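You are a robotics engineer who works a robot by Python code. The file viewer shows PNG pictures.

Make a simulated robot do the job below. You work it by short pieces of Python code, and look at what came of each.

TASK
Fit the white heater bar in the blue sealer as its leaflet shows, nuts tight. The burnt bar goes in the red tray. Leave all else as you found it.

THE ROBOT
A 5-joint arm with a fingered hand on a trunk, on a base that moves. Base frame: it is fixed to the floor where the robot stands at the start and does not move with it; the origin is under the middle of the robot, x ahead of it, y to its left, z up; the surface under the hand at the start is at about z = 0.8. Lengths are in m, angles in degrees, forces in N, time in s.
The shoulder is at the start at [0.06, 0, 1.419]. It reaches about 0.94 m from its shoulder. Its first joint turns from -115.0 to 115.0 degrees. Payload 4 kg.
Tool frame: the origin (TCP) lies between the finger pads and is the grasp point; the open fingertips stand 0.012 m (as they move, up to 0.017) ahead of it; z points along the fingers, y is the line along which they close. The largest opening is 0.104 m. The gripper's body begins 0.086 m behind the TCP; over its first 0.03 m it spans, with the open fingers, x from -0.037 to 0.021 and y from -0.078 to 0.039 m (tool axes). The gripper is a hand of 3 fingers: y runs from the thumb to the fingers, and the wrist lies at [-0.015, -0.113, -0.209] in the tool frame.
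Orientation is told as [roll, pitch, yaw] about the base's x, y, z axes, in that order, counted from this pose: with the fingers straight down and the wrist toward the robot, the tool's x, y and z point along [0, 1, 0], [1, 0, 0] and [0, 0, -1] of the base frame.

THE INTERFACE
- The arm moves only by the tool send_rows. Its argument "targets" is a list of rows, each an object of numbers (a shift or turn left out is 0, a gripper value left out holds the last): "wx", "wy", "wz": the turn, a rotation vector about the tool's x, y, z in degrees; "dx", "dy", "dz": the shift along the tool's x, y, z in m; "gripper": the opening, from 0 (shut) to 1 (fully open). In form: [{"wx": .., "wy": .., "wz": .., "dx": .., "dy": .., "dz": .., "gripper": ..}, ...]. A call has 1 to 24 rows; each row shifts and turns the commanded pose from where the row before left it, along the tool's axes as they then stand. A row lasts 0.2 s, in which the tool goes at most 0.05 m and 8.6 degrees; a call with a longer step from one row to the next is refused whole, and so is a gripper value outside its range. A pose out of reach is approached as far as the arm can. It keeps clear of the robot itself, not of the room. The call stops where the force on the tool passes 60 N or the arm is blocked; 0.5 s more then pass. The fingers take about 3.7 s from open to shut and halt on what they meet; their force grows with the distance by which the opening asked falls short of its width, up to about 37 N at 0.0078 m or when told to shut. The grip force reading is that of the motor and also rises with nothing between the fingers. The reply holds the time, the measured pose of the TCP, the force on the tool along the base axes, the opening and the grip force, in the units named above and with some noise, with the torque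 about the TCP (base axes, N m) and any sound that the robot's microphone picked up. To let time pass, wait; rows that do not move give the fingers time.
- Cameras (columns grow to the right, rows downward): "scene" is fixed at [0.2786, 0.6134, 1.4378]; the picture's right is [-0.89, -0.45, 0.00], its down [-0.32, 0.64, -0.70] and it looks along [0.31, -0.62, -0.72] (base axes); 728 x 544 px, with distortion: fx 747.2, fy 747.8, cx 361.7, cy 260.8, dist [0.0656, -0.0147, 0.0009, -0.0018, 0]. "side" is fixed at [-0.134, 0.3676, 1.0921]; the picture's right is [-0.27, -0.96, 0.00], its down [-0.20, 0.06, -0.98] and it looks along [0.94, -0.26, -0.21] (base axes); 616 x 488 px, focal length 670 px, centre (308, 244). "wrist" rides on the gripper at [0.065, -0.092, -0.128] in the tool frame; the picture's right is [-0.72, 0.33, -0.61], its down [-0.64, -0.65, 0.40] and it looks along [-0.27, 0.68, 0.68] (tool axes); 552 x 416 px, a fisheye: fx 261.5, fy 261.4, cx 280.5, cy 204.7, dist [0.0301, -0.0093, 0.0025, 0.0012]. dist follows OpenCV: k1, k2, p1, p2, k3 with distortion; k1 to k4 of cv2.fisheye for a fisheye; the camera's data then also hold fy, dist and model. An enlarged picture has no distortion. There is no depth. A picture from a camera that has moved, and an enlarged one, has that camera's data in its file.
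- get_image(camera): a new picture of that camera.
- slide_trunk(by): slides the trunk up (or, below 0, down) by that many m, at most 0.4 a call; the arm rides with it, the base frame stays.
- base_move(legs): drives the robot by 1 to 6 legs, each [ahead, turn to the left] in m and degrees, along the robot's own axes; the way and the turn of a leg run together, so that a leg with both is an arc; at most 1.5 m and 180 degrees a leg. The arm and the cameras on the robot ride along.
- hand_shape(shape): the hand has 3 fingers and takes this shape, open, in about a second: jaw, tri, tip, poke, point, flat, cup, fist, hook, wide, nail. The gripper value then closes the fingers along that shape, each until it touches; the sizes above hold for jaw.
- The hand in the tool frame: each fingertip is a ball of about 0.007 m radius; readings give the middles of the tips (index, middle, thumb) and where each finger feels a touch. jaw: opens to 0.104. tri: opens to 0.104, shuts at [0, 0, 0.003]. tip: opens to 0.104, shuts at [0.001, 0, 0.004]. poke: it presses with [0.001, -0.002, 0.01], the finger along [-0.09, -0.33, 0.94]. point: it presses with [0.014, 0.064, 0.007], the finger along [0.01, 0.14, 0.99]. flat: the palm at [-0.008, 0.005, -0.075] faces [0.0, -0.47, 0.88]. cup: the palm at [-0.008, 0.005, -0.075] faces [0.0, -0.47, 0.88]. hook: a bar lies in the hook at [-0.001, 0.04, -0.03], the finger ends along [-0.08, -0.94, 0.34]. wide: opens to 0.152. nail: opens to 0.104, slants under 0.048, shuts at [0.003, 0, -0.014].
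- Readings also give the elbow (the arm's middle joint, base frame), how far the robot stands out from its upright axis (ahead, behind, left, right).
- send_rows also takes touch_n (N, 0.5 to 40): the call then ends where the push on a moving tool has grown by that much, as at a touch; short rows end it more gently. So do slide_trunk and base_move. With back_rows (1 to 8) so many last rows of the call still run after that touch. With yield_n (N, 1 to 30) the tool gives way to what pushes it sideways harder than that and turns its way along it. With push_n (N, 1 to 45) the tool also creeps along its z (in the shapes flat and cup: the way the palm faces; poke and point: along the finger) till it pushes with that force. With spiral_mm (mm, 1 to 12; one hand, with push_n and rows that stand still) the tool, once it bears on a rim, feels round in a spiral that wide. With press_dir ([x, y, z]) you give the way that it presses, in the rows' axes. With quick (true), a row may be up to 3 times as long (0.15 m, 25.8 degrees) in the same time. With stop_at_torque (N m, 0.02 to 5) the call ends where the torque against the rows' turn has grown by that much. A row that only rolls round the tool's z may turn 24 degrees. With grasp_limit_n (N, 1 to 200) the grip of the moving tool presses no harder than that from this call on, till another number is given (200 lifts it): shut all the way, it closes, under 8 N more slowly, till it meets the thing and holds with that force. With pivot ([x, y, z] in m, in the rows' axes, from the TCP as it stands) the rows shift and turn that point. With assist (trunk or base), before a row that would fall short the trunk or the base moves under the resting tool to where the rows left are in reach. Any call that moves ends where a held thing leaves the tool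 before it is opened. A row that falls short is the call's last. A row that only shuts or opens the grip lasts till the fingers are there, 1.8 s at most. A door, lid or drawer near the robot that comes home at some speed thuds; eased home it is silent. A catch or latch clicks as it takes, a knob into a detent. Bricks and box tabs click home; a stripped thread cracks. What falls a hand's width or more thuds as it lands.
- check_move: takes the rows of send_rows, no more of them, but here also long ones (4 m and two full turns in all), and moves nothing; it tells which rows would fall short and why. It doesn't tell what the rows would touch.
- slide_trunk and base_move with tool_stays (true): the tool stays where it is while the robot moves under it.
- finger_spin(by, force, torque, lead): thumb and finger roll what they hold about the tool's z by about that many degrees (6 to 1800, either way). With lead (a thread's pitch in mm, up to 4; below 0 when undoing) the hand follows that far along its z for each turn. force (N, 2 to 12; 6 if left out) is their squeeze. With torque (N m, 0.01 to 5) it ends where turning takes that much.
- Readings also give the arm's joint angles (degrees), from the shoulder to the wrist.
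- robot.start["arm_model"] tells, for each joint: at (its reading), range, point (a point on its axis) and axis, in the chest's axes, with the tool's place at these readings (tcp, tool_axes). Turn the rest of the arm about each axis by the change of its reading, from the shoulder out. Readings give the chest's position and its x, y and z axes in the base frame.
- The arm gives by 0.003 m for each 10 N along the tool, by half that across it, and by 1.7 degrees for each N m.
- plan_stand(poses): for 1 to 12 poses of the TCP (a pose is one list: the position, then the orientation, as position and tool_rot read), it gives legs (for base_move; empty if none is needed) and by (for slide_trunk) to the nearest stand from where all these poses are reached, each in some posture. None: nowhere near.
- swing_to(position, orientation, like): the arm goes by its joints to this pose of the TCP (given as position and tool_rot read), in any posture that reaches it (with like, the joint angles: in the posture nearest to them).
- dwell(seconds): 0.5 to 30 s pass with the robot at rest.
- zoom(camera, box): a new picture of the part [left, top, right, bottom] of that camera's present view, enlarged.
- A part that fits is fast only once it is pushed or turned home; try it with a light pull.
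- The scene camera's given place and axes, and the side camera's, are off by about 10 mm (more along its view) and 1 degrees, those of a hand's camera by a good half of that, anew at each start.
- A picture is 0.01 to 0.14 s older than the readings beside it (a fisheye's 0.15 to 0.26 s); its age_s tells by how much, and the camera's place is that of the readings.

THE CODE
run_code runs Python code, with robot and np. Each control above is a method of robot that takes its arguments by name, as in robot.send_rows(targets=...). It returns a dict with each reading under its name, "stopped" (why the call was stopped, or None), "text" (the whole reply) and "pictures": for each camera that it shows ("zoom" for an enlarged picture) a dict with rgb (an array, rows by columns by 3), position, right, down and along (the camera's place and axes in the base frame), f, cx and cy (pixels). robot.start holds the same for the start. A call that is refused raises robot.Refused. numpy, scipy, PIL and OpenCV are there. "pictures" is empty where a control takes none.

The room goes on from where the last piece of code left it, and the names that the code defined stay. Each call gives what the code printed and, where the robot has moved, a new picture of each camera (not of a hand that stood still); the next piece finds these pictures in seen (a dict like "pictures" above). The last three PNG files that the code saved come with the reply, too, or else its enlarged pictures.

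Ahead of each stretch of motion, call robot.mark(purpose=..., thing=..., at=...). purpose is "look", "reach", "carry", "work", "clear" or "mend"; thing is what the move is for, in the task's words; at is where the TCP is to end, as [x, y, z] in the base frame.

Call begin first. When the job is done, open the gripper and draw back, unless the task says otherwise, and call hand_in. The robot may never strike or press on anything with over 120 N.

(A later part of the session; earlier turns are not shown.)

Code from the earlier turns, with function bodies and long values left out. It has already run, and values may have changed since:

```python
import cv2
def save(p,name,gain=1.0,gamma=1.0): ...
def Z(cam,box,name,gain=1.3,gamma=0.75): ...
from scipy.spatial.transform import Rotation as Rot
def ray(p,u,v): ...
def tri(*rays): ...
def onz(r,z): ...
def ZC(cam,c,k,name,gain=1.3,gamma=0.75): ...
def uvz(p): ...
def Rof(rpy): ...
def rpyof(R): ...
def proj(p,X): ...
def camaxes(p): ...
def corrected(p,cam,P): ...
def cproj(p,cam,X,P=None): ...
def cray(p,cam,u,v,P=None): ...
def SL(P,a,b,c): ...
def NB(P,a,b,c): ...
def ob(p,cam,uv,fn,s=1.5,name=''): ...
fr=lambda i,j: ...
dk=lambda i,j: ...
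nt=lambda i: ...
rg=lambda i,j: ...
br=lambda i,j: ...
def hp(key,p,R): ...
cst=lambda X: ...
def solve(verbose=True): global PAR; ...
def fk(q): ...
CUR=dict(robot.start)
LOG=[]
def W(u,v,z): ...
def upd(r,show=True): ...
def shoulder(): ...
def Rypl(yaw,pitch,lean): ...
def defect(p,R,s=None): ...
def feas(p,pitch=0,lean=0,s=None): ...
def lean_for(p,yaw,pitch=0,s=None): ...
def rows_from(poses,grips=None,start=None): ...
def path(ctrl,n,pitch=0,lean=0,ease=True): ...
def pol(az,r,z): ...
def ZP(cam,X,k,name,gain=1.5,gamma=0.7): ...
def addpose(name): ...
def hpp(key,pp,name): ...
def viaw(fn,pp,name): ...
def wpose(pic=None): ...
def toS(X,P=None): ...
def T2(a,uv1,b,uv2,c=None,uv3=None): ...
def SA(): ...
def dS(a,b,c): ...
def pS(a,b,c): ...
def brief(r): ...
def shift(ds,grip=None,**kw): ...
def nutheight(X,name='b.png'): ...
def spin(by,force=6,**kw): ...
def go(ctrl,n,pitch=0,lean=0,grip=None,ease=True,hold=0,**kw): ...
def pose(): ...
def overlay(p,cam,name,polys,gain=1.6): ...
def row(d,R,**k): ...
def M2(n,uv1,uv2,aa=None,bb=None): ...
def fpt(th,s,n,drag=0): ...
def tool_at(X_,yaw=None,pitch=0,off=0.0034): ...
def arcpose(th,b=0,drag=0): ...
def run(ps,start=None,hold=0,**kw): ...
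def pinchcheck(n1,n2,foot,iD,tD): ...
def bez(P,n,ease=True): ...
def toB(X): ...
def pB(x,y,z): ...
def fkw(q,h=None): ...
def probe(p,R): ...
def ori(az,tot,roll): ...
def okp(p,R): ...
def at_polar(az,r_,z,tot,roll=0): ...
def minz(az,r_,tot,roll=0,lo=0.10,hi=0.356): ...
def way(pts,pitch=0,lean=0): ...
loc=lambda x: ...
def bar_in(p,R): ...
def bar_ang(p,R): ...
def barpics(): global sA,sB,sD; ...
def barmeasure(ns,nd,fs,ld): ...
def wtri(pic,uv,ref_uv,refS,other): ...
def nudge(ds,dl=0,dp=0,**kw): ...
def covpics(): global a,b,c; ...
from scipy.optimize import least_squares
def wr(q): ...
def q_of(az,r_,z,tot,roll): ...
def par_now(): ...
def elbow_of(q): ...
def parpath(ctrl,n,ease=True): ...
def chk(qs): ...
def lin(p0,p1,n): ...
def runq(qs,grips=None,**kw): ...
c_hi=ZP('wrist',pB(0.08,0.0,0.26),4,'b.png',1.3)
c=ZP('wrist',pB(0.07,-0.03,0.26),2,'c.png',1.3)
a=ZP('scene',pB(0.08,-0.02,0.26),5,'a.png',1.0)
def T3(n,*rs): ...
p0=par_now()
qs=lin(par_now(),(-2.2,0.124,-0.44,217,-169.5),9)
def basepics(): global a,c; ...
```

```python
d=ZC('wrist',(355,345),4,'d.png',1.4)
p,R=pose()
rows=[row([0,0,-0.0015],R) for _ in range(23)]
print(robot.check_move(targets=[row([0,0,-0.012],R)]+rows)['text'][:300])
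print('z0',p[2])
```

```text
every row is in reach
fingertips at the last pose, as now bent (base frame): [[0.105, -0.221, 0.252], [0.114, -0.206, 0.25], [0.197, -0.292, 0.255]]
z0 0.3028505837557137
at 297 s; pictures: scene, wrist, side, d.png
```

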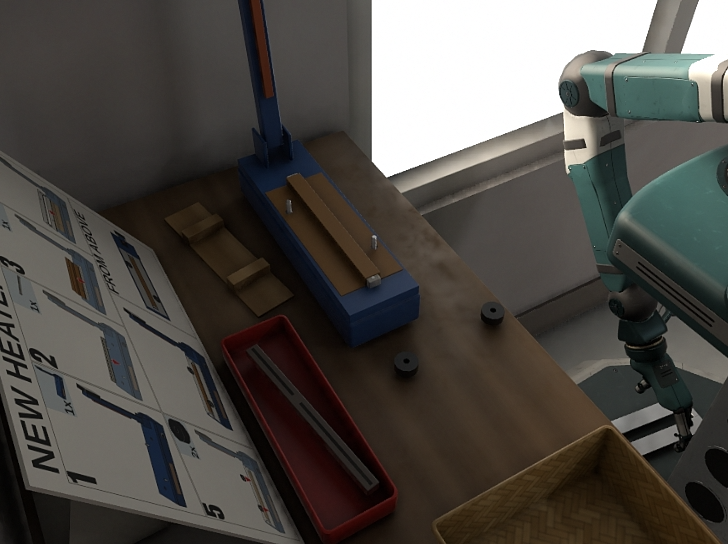

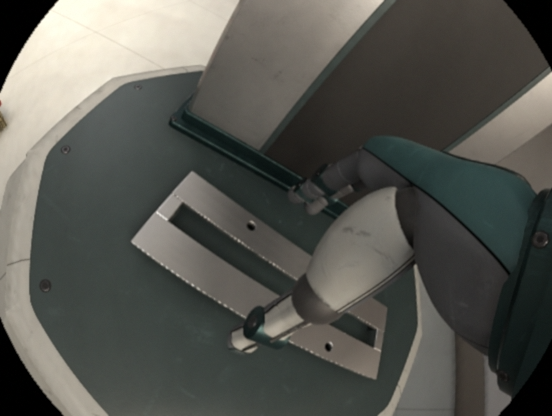

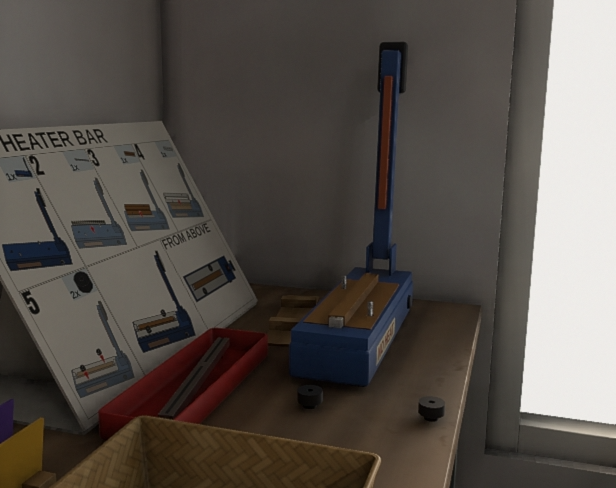

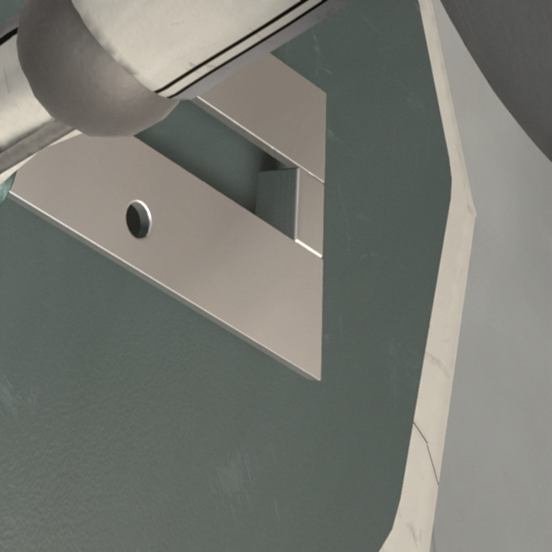

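```python
def tray(pic,uv):
    p_,R_=wpose(pic) if 'model' in pic and pic['model']=='fisheye' else pose_cached
    o,d_=cray(pic,'wrist',*uv); return o,d_
def fitframe(obs,x0,show=True):
    # obs: (ray, model point mm); x: centre (m), rotvec
    def res(x):
        Rm=Rot.from_rotvec(x[3:]).as_matrix(); out=[]
        for (o,d_),m in obs: out+=list(np.cross(x[:3]+Rm@np.array(m)/1000-o,d_)*1000)
        return out
    s=least_squares(res,x0); 
    if show: print('res',np.linalg.norm(s.fun.reshape(-1,3),axis=1).round(2))
    return s.x[:3],Rot.from_rotvec(s.x[3:]).as_matrix()
CA=np.array(CUR['chest axes'])
Rm0=CA.T@Rot.from_euler('z',80,degrees=True).as_matrix()
obs=[(cray(c,'wrist',47,209),(-113.5,-37.75,0)),(cray(c,'wrist',181,73),(-113.5,37.75,0)),(cray(c,'wrist',291,173),(-50,28,0)),(cray(c,'wrist',438,415),(50,-28,0)),
     (cray(d,'wrist',139,219),(50,-28,0)),(cray(d,'wrist',321,381),(113.5,-37.75,0)),(cray(d,'wrist',327,93),(113.5,37.75,0))]
Fc,Fr=fitframe(obs,np.r_[pB(0.07,0.01,0.271),Rot.from_matrix(Rm0).as_rotvec()])
p,R=pose()
print('centre B',toB(Fc),'axes B',(CA@Fr).T.round(3))
print('TCP in frame mm',(Fr.T@(p-Fc)*1000).round(1))
for t in CUR['fingertips']: print((Fr.T@(p+R@np.array(t)-Fc)*1000).round(1))
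print('closed on edges would be',[ (Fr.T@(p+R@np.array(t)-Fc)*1000).round(1) for t in ([0.006,0.045,0.0035],[-0.011,0.045,0.004],[-0.0005,-0.045,0.003])])
print([ (l['shape'],l['opening'],l['fingertips']) for l in LOG if 0.066<l.get('opening',0)<0.085][:14])
```

```text
res [0.29 0.19 0.25 0.3  0.21 0.32 0.1 ]
centre B [0.071  0.0095 0.2694] axes B [[ 0.174  0.985  0.006]
 [-0.985  0.174  0.009]
 [ 0.008 -0.008  1.   ]]
TCP in frame mm [-31.3  -1.1  33.7]
[-36.   53.6  29.6]
[-19.7  58.   28. ]
[-32.3 -61.1  34. ]
closed on edges would be [array([-37.1,  44. ,  30.3]), array([-20.2,  43.7,  27.8]), array([-31.7, -46.1,  31.2])]
[('jaw', 0.0824, [[0.0064, 0.048, 0.0032], [-0.0111, 0.0491, 0.0038], [0.0002, -0.0491, 0.003]]), ('jaw', 0.0824, [[0.0064, 0.048, 0.0032], [-0.0111, 0.0491, 0.0038], [0.0002, -0.0491, 0.003]]), ('jaw', 0.0824, [[0.0055, 0.0481, 0.0042], [-0.0114, 0.0471, 0.0035], [0.0002, -0.0501, 0.0033]]), ('jaw', 0.0701, [[0.0063, 0.0423, 0.0046], [-0.0117, 0.042, 0.0037], [-0.0003, -0.0438, 0.0027]]), ('jaw', 0.0795, [[0.0062, 0.0466, 0.004], [-0.0109, 0.047, 0.004], [0.0001, -0.0479, 0.0033]]), ('jaw', 0.0746, [[0.0061, 0.0437, 0.0035], [-0.011, 0.0427, 0.0029], [0.0001, -0.0479, 0.0033]]), ('jaw', 0.0737, [[0.0057, 0.0424, 0.0031], [-0.0107, 0.043, 0.0033], [-0.0003, -0.0478, 0.0028]]), ('jaw', 0.0716, [[0.0057, 0.0419, 0.0045], [-0.0126, 0.0412, 0.004], [0.0001, -0.0454, 0.0028]])]
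at 299 s; pictures: none, as the robot has not moved
```

```python
r=upd(robot.send_rows(targets=[{}]),False) if False else None
p0=par_now(); print(p0)
p1=p0+np.array([-1.1,-0.0008,-0.031,0,-1.3])
qs=[q_of(*(p0+(p1-p0)*s)) for s in (0.15,0.31,0.47,0.62,0.75,0.85,0.93,1.0)]
runq(qs,grips=[0.9]*8,touch_n=2.5)
def framefit_pics():
    global a,c,d
    c=ZC('wrist',(205,225),2.4,'c.png',1.3); d=ZC('wrist',(360,340),3,'d.png',1.4)
    a=ZP('scene',pB(0.068,-0.022,0.275),7,'a.png',1.1)
framefit_pics()
```

```text
[  -2.3       0.1247   -0.4374  217.3    -169.4   ]
time_s: 302.9
position: [0.1508, -0.253, 0.2713]
tool_rot: [6.0, 0.3, 139.0]
contact_force: [0.0, 0.9, -1.4]
torque: [0.0, 0.02, -0.02]
opening: 0.094
grasp_force: 0.1
shape: jaw
fingertips: [[0.0059, 0.053, 0.0037], [-0.0116, 0.0538, 0.004], [-0.0008, -0.055, 0.0031]]
joint angles: [2.9, 111.7, 0.0, 104.3, 0.0, 1.1, -170.1]
TCP in sealer mm [-177.4756 -537.4629 -587.3482] rpy [  5.9447   0.3295 139.0222] uvz [ 0.2658 -0.1274  0.2713]
B [ 0.0665 -0.0215  0.2713] par [  -2.9       0.1233   -0.469   217.1    -170.1   ] h 0.9472
at 303 s; pictures: scene, wrist, side, c.png, d.png, a.png
```

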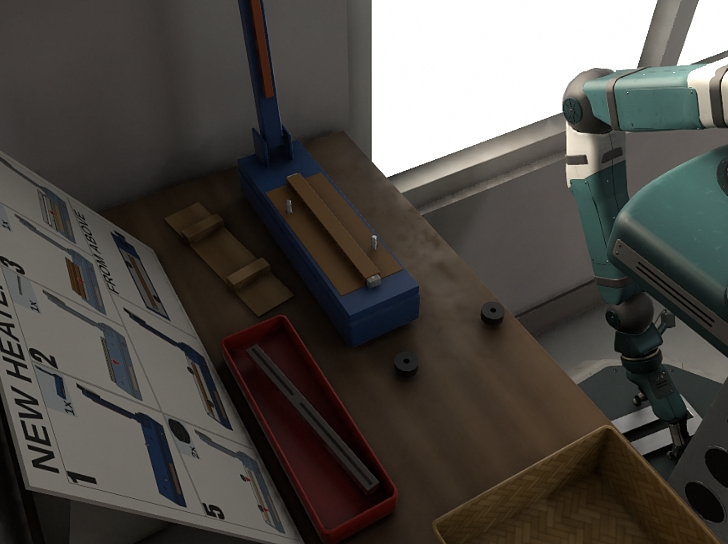

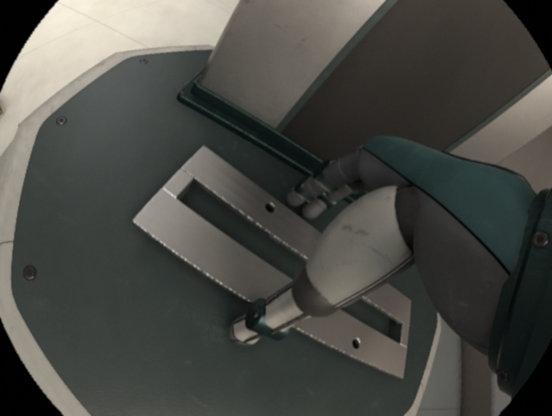

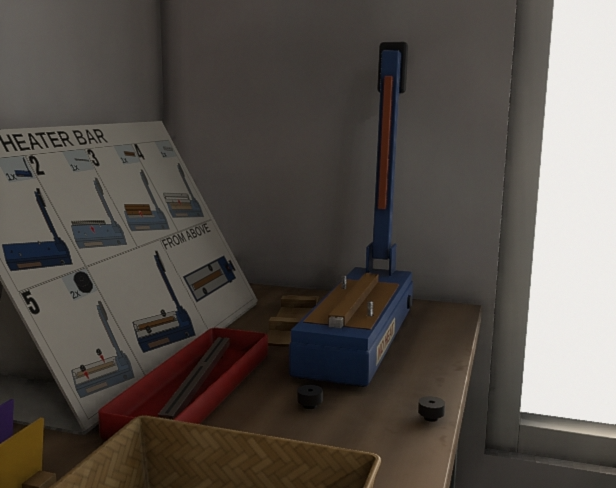

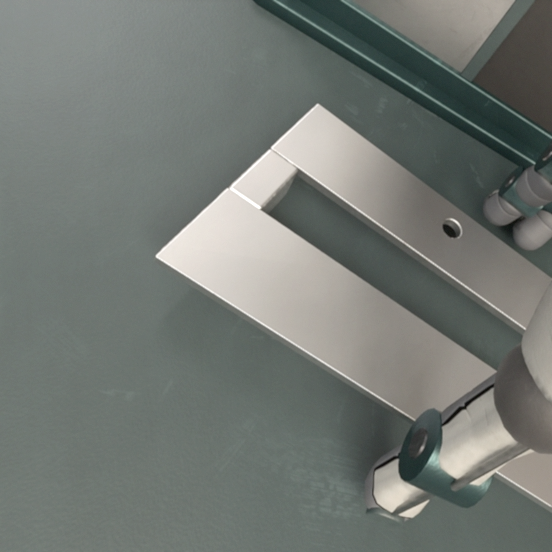

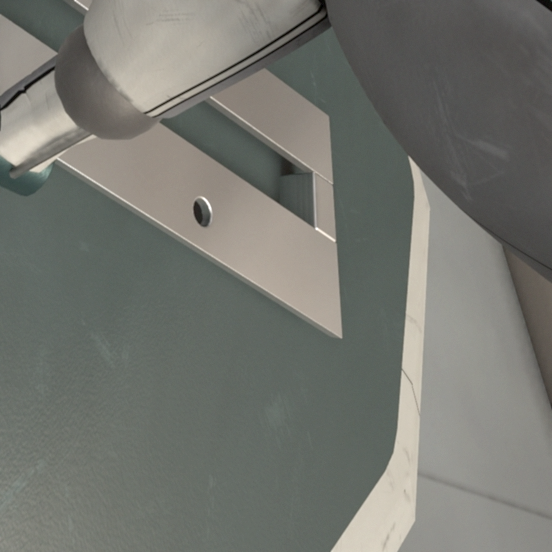

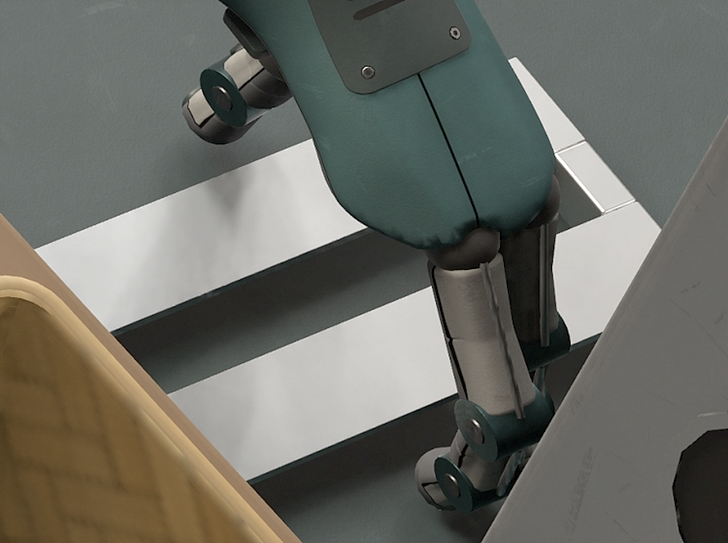

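```python
def fit6(uvs,x0=None):
    global Fc,Fr
    M=[(-113.5,-37.75,0),(-113.5,37.75,0),(-50,28,0),(50,-28,0),(113.5,-37.75,0),(113.5,37.75,0)]
    obs=[(cray(c if i<3 else d,'wrist',*uv),M[i]) for i,uv in enumerate(uvs) if uv is not None]
    Fc,Fr=fitframe(obs,np.r_[Fc,Rot.from_matrix(Fr).as_rotvec()] if x0 is None else x0)
    p,R=pose()
    print('centre B',toB(Fc),'uvz',uvz(Fc),'axes z',Fr[2].round(3))
    print('TCP in frame mm',(Fr.T@(p-Fc)*1000).round(1),'tool z in frame',(Fr.T@R[:,2]).round(3))
    for t in CUR['fingertips']: print((Fr.T@(p+R@np.array(t)-Fc)*1000).round(1))
fit6([(156,256),(318,103),(452,228),(203,211),(342,339),(330,118)])
```

```text
res [0.19 0.14 0.05 0.55 0.12 0.33]
centre B [0.0721 0.0093 0.269 ] uvz [ 0.2696 -0.0963  0.269 ] axes z [0.006 0.005 1.   ]
TCP in frame mm [-31.4   0.1   2.4] tool z in frame [-0.109 -0.01  -0.994]
[-37.1  53.1  -1.2]
[-19.7  53.7  -3.5]
[-31.5 -55.   -0.1]
at 303 s; pictures: none, as the robot has not moved
```

```python
shift([[0,0,-0.001],[0,0,-0.001],[0,0,-0.0008]],touch_n=2.5)
print(toB(pose()[0]))
r=brief(robot.send_rows(targets=[{'gripper':0.0},{},{}],grasp_limit_n=7.9))
framefit_pics()
```

```text
time_s: 303.6
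position: [0.1509, -0.253, 0.2713]
tool_rot: [6.0, 0.3, 139.0]
contact_force: [0.1, -0.2, -0.5]
torque: [-0.02, 0.0, -0.02]
opening: 0.094
grasp_force: 0.1
shape: jaw
fingertips: [[0.0059, 0.053, 0.0037], [-0.0116, 0.0538, 0.004], [-0.0008, -0.055, 0.0031]]
joint angles: [2.9, 111.7, 0.0, 104.3, 0.0, 1.0, -170.1]
TCP in sealer mm [-177.3006 -537.4672 -587.3877] rpy [  5.9391   0.3686 139.0231] uvz [ 0.266  -0.1274  0.2712]
[ 0.0667 -0.0215  0.2712]
time_s: 305.4
position: [0.1509, -0.253, 0.2712]
tool_rot: [6.0, 0.3, 139.0]
contact_force: [0.3, 0.1, 0.3]
mean force: [0.01, -0.14, 0.19]
torque: [-0.01, 0.02, -0.03]
opening: 0.0721
grasp_force: 7.4
shape: jaw
fingertips: [[0.0058, 0.0421, 0.004], [-0.0114, 0.0428, 0.0039], [-0.0004, -0.0434, 0.0031]]
touch: [[0.0052, 0.037, 0.0042], [-0.0108, 0.0372, 0.0039], [-0.0001, -0.0387, 0.0036]]
joint angles: [2.9, 111.7, 0.0, 104.3, 0.0, 1.1, -170.1]
TCP in sealer mm [-177.4455 -537.4446 -587.3769] rpy [  5.9441   0.3318 139.0202] uvz [ 0.2658 -0.1274  0.2712]
at 305 s; pictures: scene, wrist, side, c.png, d.png, a.png
```

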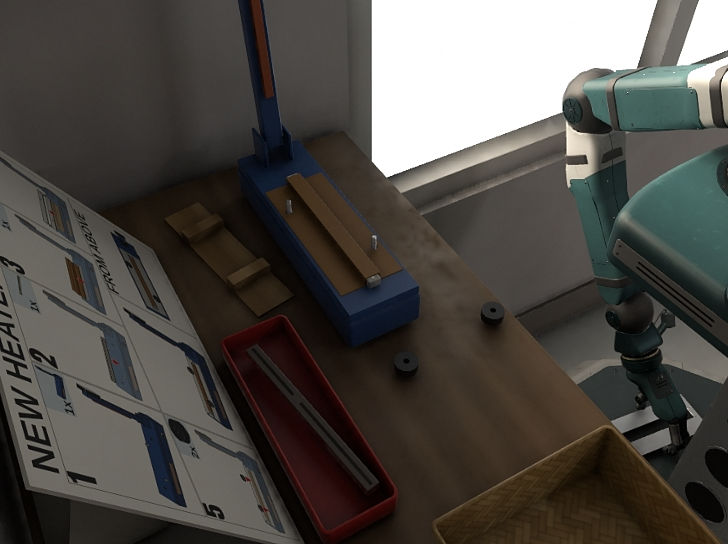

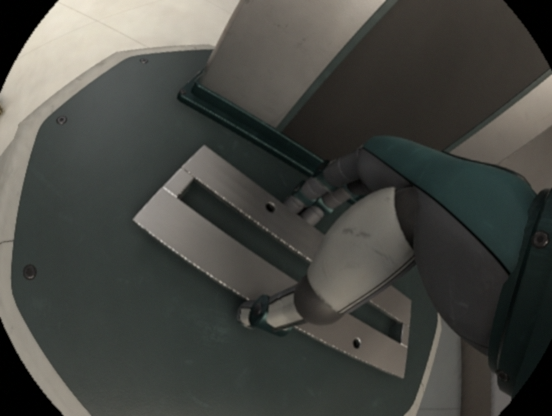

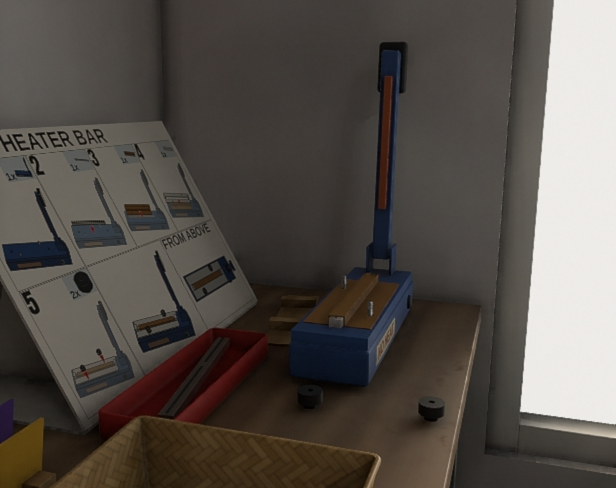

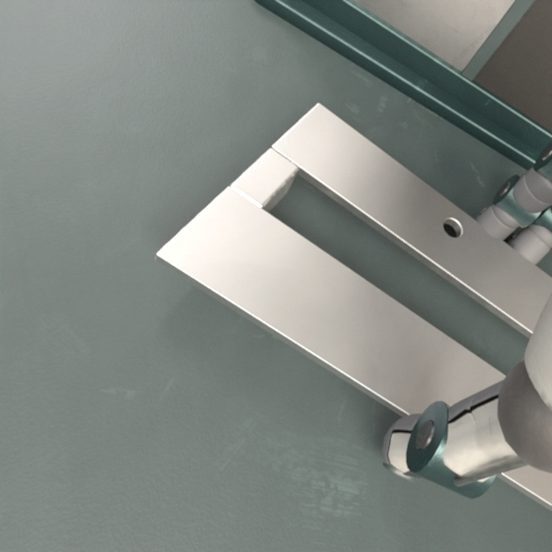

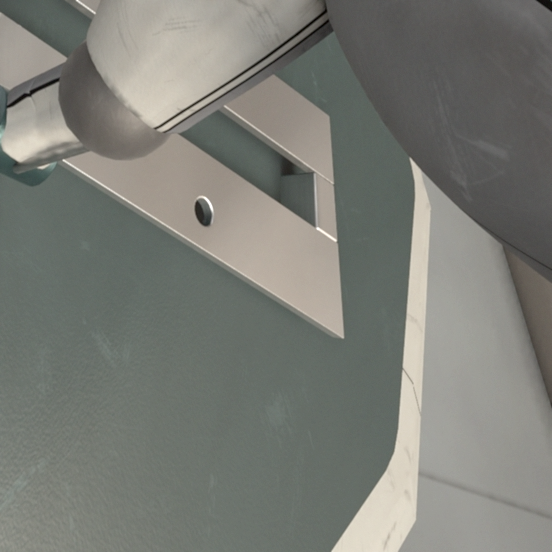

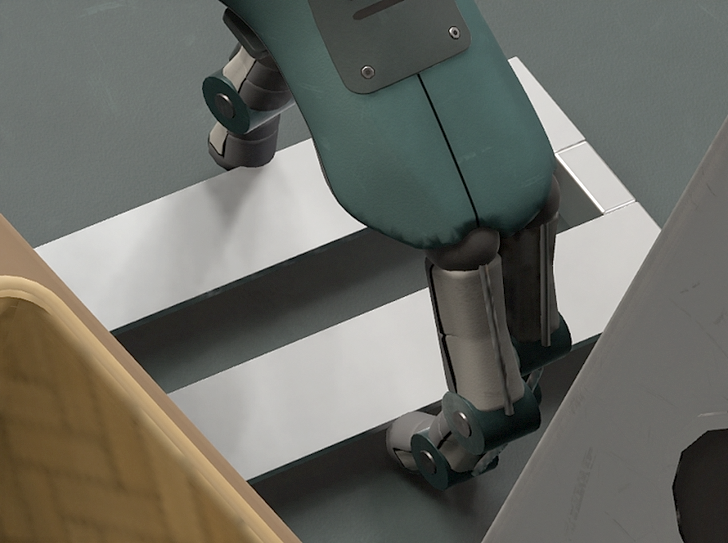

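```python
r=brief(robot.send_rows(targets=[{'gripper':0.0},{}],grasp_limit_n=18))
if r['opening']>0.066:
    shift([[0,0,0.003],[0,0,0.003],[0,0,0.004],[0,0,0.005],[0,0,0],[0,0,0],[0,0,0]])
    print(toB(pose()[0]))
framefit_pics()
```

```text
time_s: 306.2
position: [0.1509, -0.253, 0.271]
tool_rot: [6.0, 0.3, 139.1]
contact_force: [0.1, -0.2, 0.4]
mean force: [0.02, -0.49, 0.15]
torque: [0.01, 0.03, 0.02]
opening: 0.0703
grasp_force: 18.4
shape: jaw
fingertips: [[0.0058, 0.0421, 0.004], [-0.0116, 0.0422, 0.0043], [-0.0002, -0.0434, 0.0031]]
touch: [[0.0049, 0.038, 0.0037], [-0.0114, 0.0384, 0.0042], [0.0002, -0.0383, 0.0031]]
joint angles: [2.8, 111.7, 0.0, 104.3, 0.0, 1.1, -170.1]
TCP in sealer mm [-177.4227 -537.4469 -587.5457] rpy [  5.9467   0.3298 139.0994] uvz [ 0.2658 -0.1274  0.2711]
time_s: 308.0
position: [0.1503, -0.2521, 0.2854]
tool_rot: [5.4, 0.2, 139.0]
contact_force: [-0.4, -0.1, -1.7]
mean force: [-0.07, 0.28, -1.17]
torque: [-0.05, -0.02, -0.02]
opening: 0.0696
grasp_force: 17.9
shape: jaw
fingertips: [[0.0058, 0.0421, 0.004], [-0.0116, 0.0422, 0.0043], [-0.0002, -0.0434, 0.0031]]
touch: [[0.0062, 0.0374, 0.004], [-0.0116, 0.0384, 0.0043], [0.0001, -0.0384, 0.0028]]
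joint angles: [3.6, 109.7, 0.0, 107.2, 0.0, 0.3, -171.0]
TCP in sealer mm [-178.7777 -537.1462 -572.9171] rpy [  5.418    0.1021 139.031 ] uvz [ 0.2645 -0.1271  0.2857]
[ 0.066  -0.0206  0.2857]
at 308 s; pictures: scene, wrist, side, c.png, d.png, a.png
```

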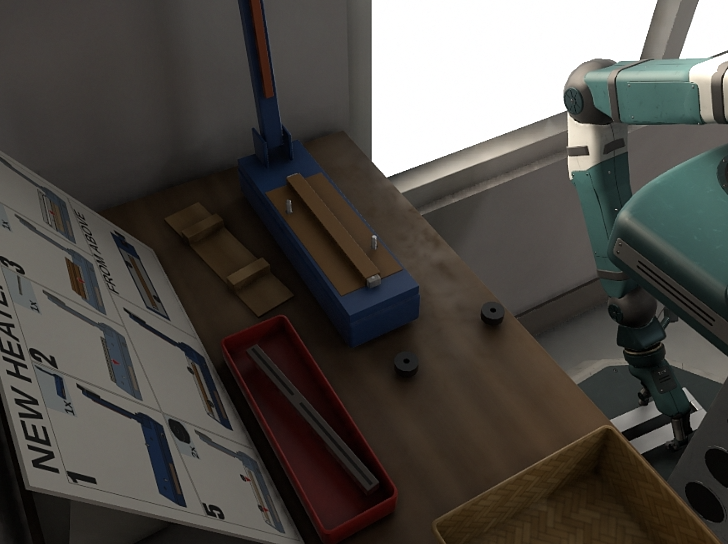

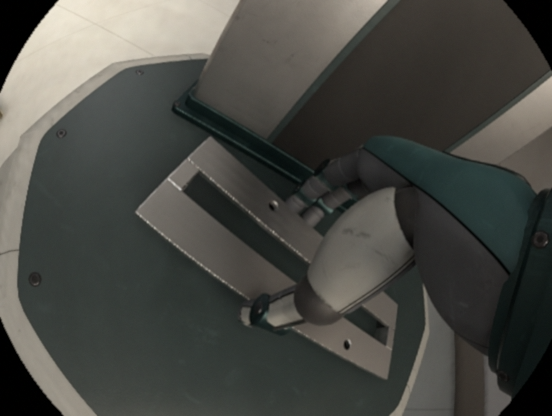

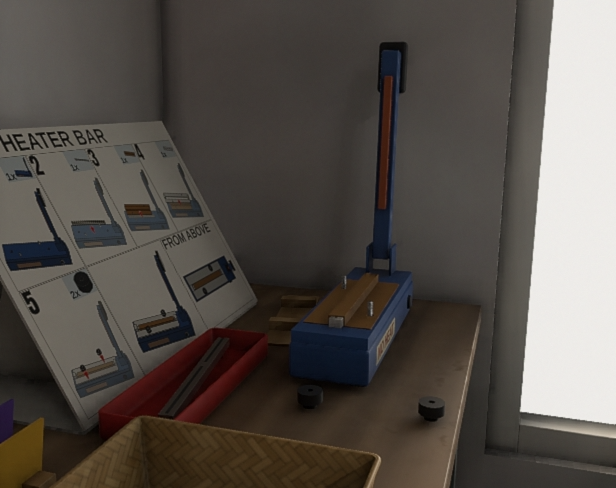

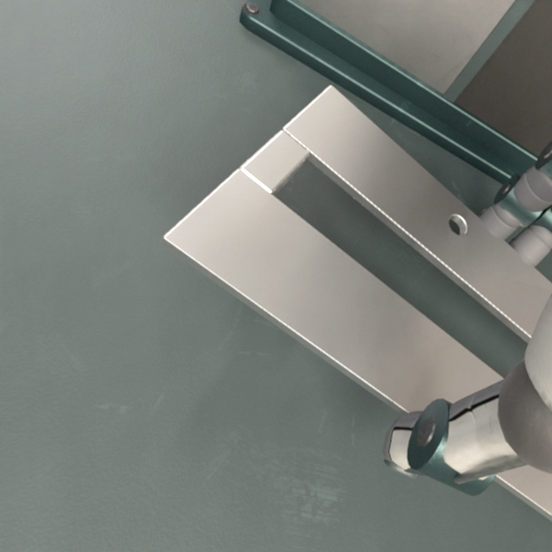

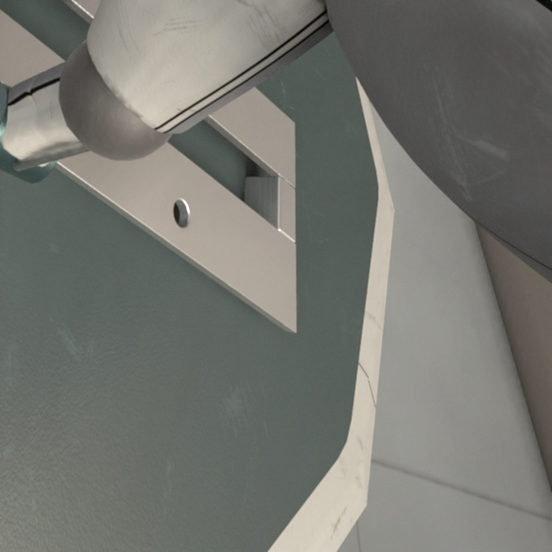

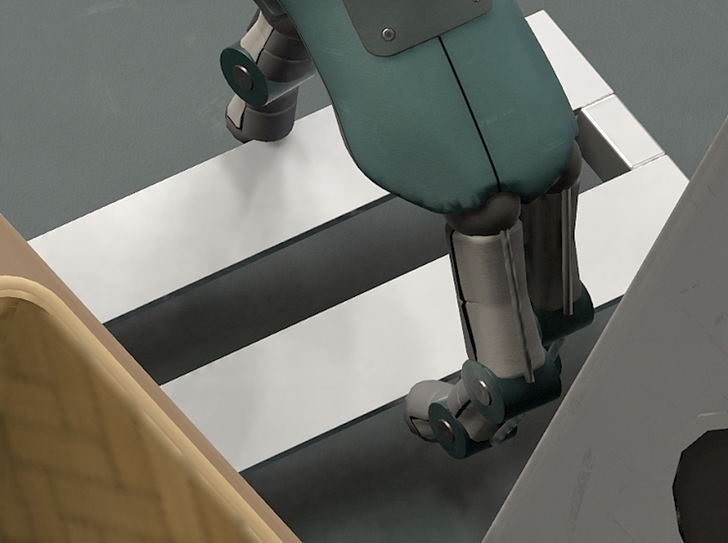

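```python
fit6([(164,237),(332,84),(458,224),(181,213),(297,334),(295,123)])
print('ends z',[(Fc+Fr@np.array([s,0,0]))[2].round(4) for s in (-0.108,0.108)])
```

```text
res [0.16 0.17 0.09 0.21 0.34 0.19]
centre B [0.0705 0.0108 0.2814] uvz [ 0.2671 -0.0954  0.2814] axes z [-0.104  0.014  0.995]
TCP in frame mm [-32.   -1.2   1. ] tool z in frame [ 0.009 -0.015 -1.   ]
[-37.5  40.8  -3.7]
[-20.1  40.8  -3.9]
[-32.1 -44.7  -1.5]
ends z [np.float64(0.2926), np.float64(0.2702)]
at 308 s; pictures: none, as the robot has not moved
```

```python
r=brief(robot.send_rows(targets=[{'gripper':0.0},{}],grasp_limit_n=30))
if r['opening']>0.064:
    shift([[0,0,0.003],[0,0,0.004],[0,0,0.005],[0,0,0],[0,0,0],[0,0,0],[0,0,0]])
    print(toB(pose()[0]))
framefit_pics()
```

```text
time_s: 308.6
position: [0.1503, -0.2521, 0.285]
tool_rot: [5.3, 0.2, 139.0]
contact_force: [0.0, 0.2, -1.2]
mean force: [0.04, -0.16, -1.52]
torque: [-0.06, 0.01, 0.0]
opening: 0.0676
grasp_force: 29.5
shape: jaw
fingertips: [[0.0063, 0.0409, 0.0041], [-0.0116, 0.0422, 0.0043], [-0.0002, -0.0434, 0.0031]]
touch: [[0.0051, 0.0376, 0.0041], [-0.011, 0.0374, 0.0036], [0.0, -0.038, 0.003]]
joint angles: [3.6, 109.8, 0.0, 107.1, 0.0, 0.3, -171.0]
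TCP in sealer mm [-178.9183 -537.1857 -573.3645] rpy [  5.3731   0.1065 139.0392] uvz [ 0.2643 -0.1271  0.2852]
time_s: 310.3
position: [0.1507, -0.2519, 0.2977]
tool_rot: [5.4, 0.2, 139.0]
contact_force: [-0.1, 0.7, -0.7]
mean force: [0.16, 0.04, -1.26]
torque: [-0.01, 0.03, 0.01]
opening: 0.0665
grasp_force: 30.3
shape: jaw
fingertips: [[0.0055, 0.0419, 0.0036], [-0.0116, 0.0422, 0.0043], [0.0009, -0.0428, 0.0035]]
touch: [[0.006, 0.0389, 0.0039], [-0.0111, 0.0387, 0.0041], [0.0003, -0.0377, 0.0034]]
joint angles: [3.6, 108.1, 0.0, 109.7, 0.0, -0.5, -171.0]
TCP in sealer mm [-179.1147 -537.1787 -560.5801] rpy [  5.4224   0.1121 139.0393] uvz [ 0.2641 -0.1271  0.298 ]
[ 0.0657 -0.0205  0.298 ]
at 310 s; pictures: scene, wrist, side, c.png, d.png, a.png
```

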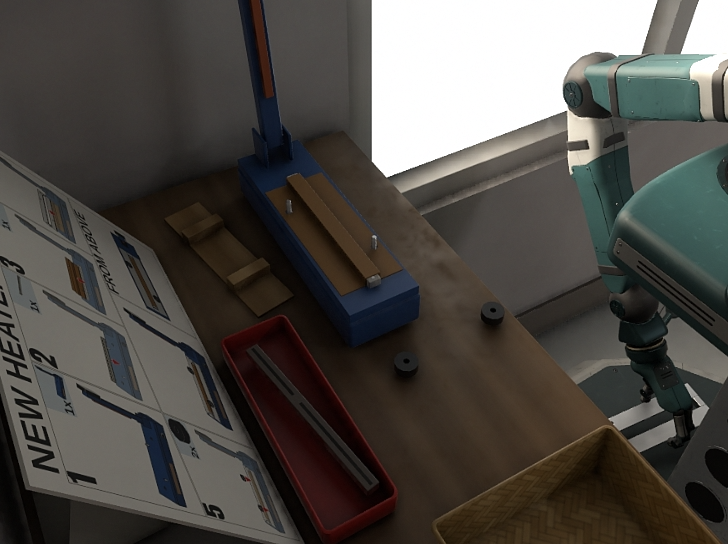

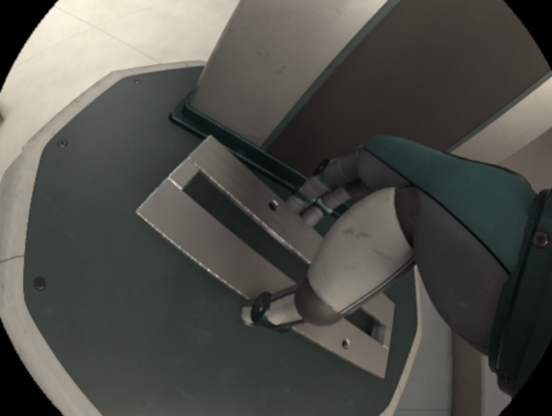

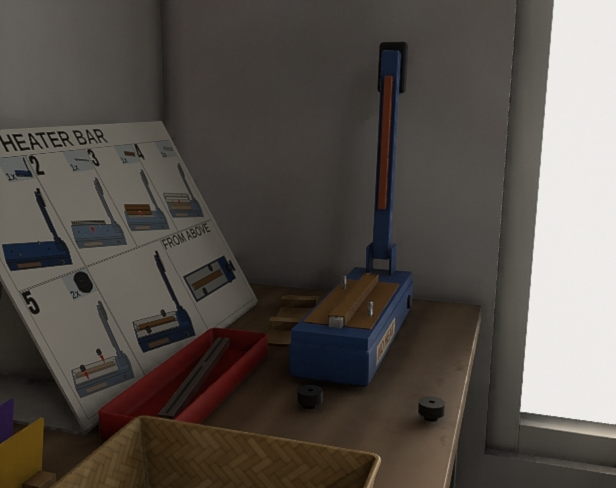

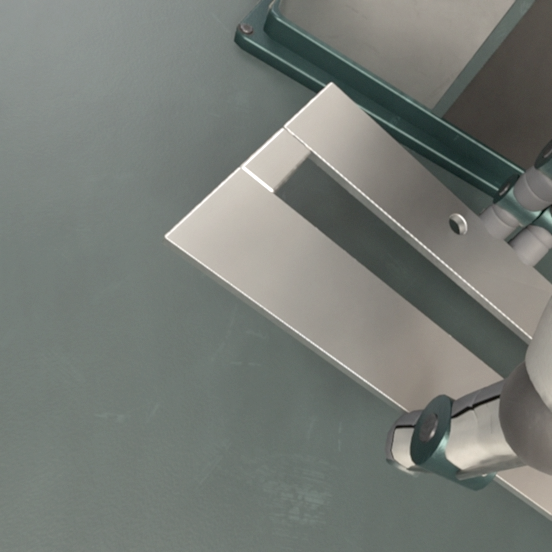

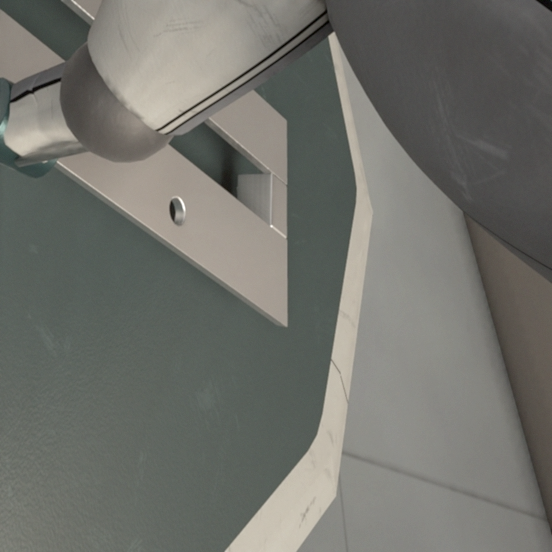

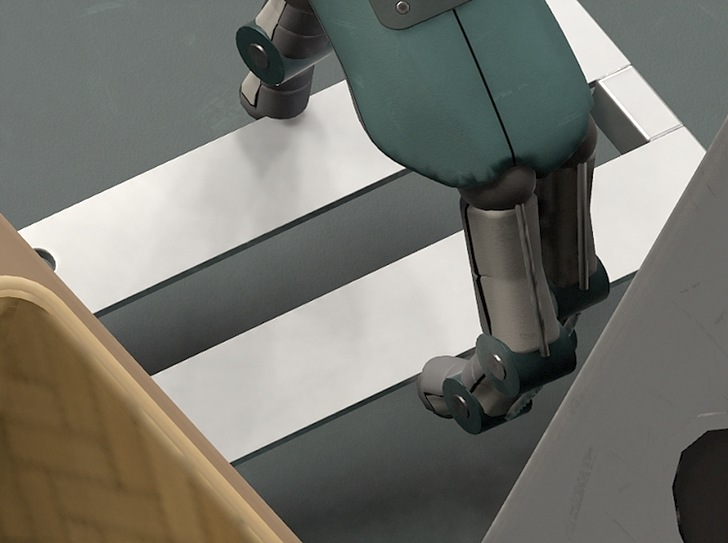

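```python
fit6([(165,236),(332,82),(458,224),(178,211),(287,328),(287,121)])
print('ends z',[(Fc+Fr@np.array([s,0,0]))[2].round(4) for s in (-0.108,0.108)])
def track(p0,p1,uvs,w=14,s=45):
    g0=cv2.cvtColor(p0['rgb'],cv2.COLOR_RGB2GRAY).astype(np.float32); g1=cv2.cvtColor(p1['rgb'],cv2.COLOR_RGB2GRAY).astype(np.float32); out=[]
    for u,v in uvs:
        u=int(round(u)); v=int(round(v)); t=g0[v-w:v+w+1,u-w:u+w+1]; l,tp=max(u-w-s,0),max(v-w-s,0)
        m=cv2.matchTemplate(g1[tp:v+w+s+1,l:u+w+s+1],t,cv2.TM_CCOEFF_NORMED); _,mx,_,lc=cv2.minMaxLoc(m); out.append((l+lc[0]+w,tp+lc[1]+w))
    return out
cG,dG=c,d; UVG=[(165,236),(332,82),(458,224),(178,211),(287,328),(287,121)]
brief(robot.dwell(seconds=4))
framefit_pics()
print(track(cG,c,UVG[:3]),track(dG,d,UVG[3:]))
```

```text
res [0.04 0.06 0.04 0.28 0.3  0.13]
centre B [0.0702 0.0108 0.2934] uvz [ 0.2668 -0.0957  0.2934] axes z [-0.127  0.009  0.992]
TCP in frame mm [-31.9  -0.9   0.6] tool z in frame [ 0.032 -0.01  -0.999]
[-36.6  41.   -3.5]
[-19.5  41.1  -3.7]
[-33.3 -43.7  -2.5]
ends z [np.float64(0.307), np.float64(0.2797)]
time_s: 314.3
position: [0.1506, -0.2519, 0.2977]
tool_rot: [5.4, 0.2, 139.0]
contact_force: [-0.4, 0.4, -1.9]
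mean force: [0.05, 0.07, -1.52]
torque: [-0.07, 0.03, 0.0]
opening: 0.0665
grasp_force: 29.9
shape: jaw
fingertips: [[0.0058, 0.0412, 0.0047], [-0.0116, 0.0422, 0.0043], [0.0009, -0.0428, 0.0035]]
touch: [[0.0054, 0.0382, 0.0042], [-0.0107, 0.0384, 0.0037], [0.001, -0.0383, 0.0032]]
joint angles: [3.6, 108.1, 0.0, 109.7, 0.0, -0.5, -171.0]
TCP in sealer mm [-179.1396 -537.1937 -560.6181] rpy [  5.4227   0.1109 139.0399] uvz [ 0.2641 -0.1271  0.298 ]
[(165, 231), (334, 81), (458, 223)] [(176, 214), (284, 333), (286, 125)]
at 314 s; pictures: scene, wrist, side, c.png, d.png, a.png
```

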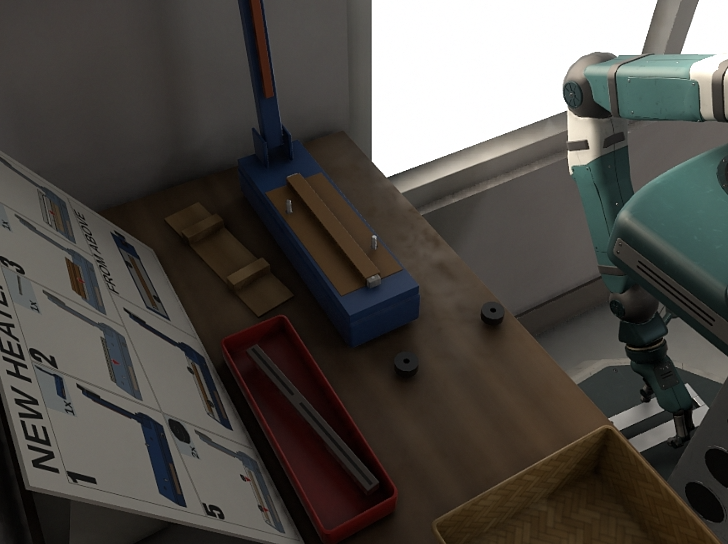

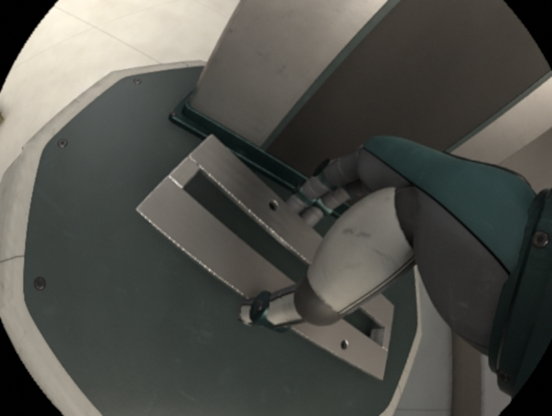

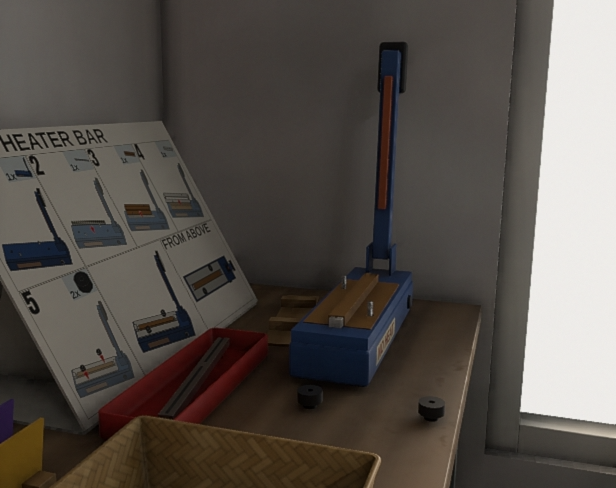

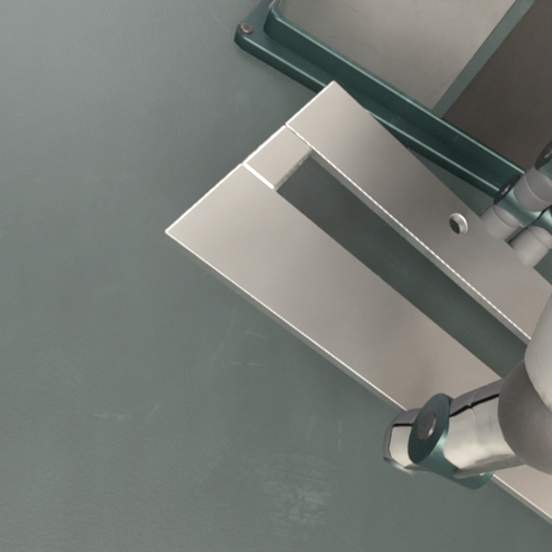

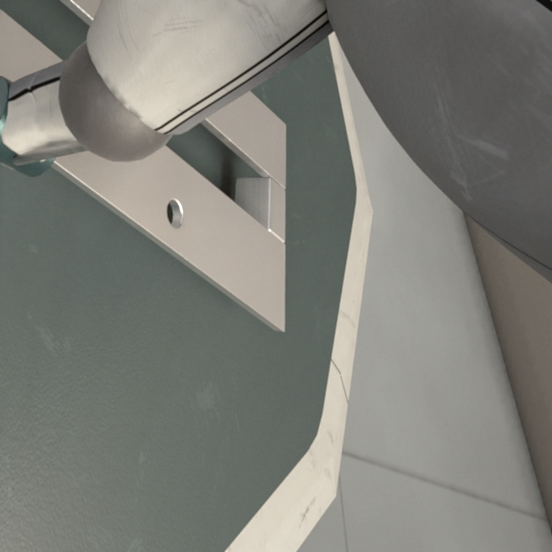

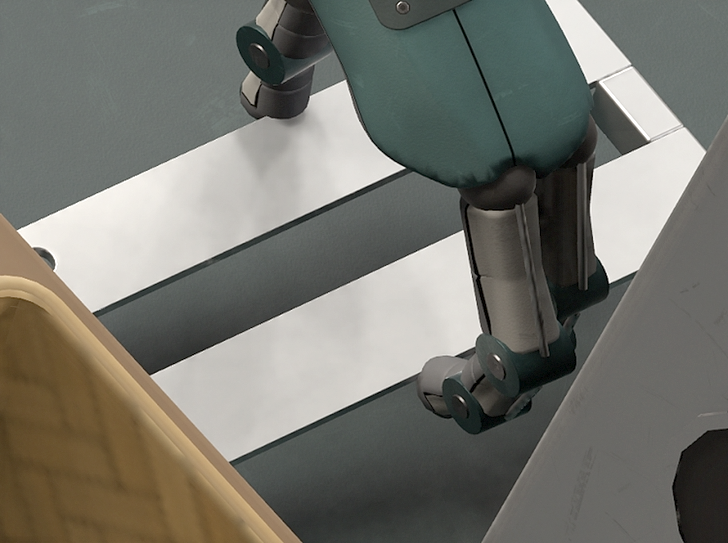

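```python
UVG=[(165,231),(334,81),(458,223),(176,214),(284,333),(286,125)]; cG,dG=c,d
fit6(UVG)
robot.mark(purpose="mend", thing="metal frame", at=[float(x) for x in W(0.235,0.365,0.845)])
r=brief(robot.slide_trunk(by=0.4)); print('B',toB(pose()[0]),'par',par_now(),'h',CUR['chest position'])
c=ZC('wrist',(205,225),2.4,'c.png',1.3); d=ZC('wrist',(360,340),3,'d.png',1.4)
uv=track(cG,c,UVG[:3])+track(dG,d,UVG[3:]); print(uv)
Fc=Fc+[0,0,0.4]; fit6(uv)
sc=robot.get_image(camera='scene')['pictures']['scene']; sd=robot.get_image(camera='side')['pictures']['side']
for u1,u2 in (((608,427),(380,457)),((435,522),(148,417))):
    X_,e=T2(sc,u1,sd,u2); print('basket corner',uvz(X_),e)
```

```text
res [0.02 0.21 0.22 0.35 0.37 0.15]
centre B [0.0706 0.0103 0.2932] uvz [ 0.2672 -0.0961  0.2932] axes z [-0.13   0.007  0.991]
TCP in frame mm [-31.5  -0.8   0.7] tool z in frame [ 0.036 -0.009 -0.999]
[-37.   40.4  -4.6]
[-19.6  41.3  -3.6]
[-32.5 -43.6  -2.5]
time_s: 319.6
position: [0.1509, -0.2529, 0.6969]
tool_rot: [5.7, 0.2, 139.2]
contact_force: [-0.2, 0.2, -1.3]
torque: [-0.01, 0.03, 0.05]
opening: 0.0661
grasp_force: 30.1
shape: jaw
fingertips: [[0.0058, 0.0412, 0.0047], [-0.0116, 0.0422, 0.0043], [0.0016, -0.0436, 0.003]]
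touch: [[0.0056, 0.0376, 0.0044], [-0.0113, 0.0363, 0.0041], [0.0027, -0.0384, 0.003]]
joint angles: [3.2, 107.7, 0.0, 110.1, 0.0, -0.6, -170.6]
TCP in sealer mm [-177.5291 -537.6825 -161.488 ] rpy [  5.6509   0.17   139.1497] uvz [ 0.2657 -0.1276  0.6971]
B [ 0.0659 -0.0217  0.6971] par [  -3.2       0.1241   -0.4418  217.2    -170.6   ] h [0.105, -0.2012, 1.346]
[(164, 234), (333, 81), (457, 223), (177, 214), (284, 331), (285, 122)]
res [0.07 0.32 0.4  0.45 0.56 0.49]
centre B [0.0705 0.0084 0.6916] uvz [ 0.2685 -0.0973  0.6916] axes z [-0.136  0.007  0.991]
TCP in frame mm [-30.9  -0.7   1.3] tool z in frame [ 0.038 -0.009 -0.999]
[-36.1  40.5  -3.9]
[-18.7  41.3  -2.9]
[-32.9 -44.3  -1.4]
basket corner [0.097  0.3111 0.8567] [0.9, 0.9]
basket corner [0.0983 0.4931 0.8572] [1.1, 1.1]
at 320 s; pictures: scene, wrist, side, c.png, d.png
```

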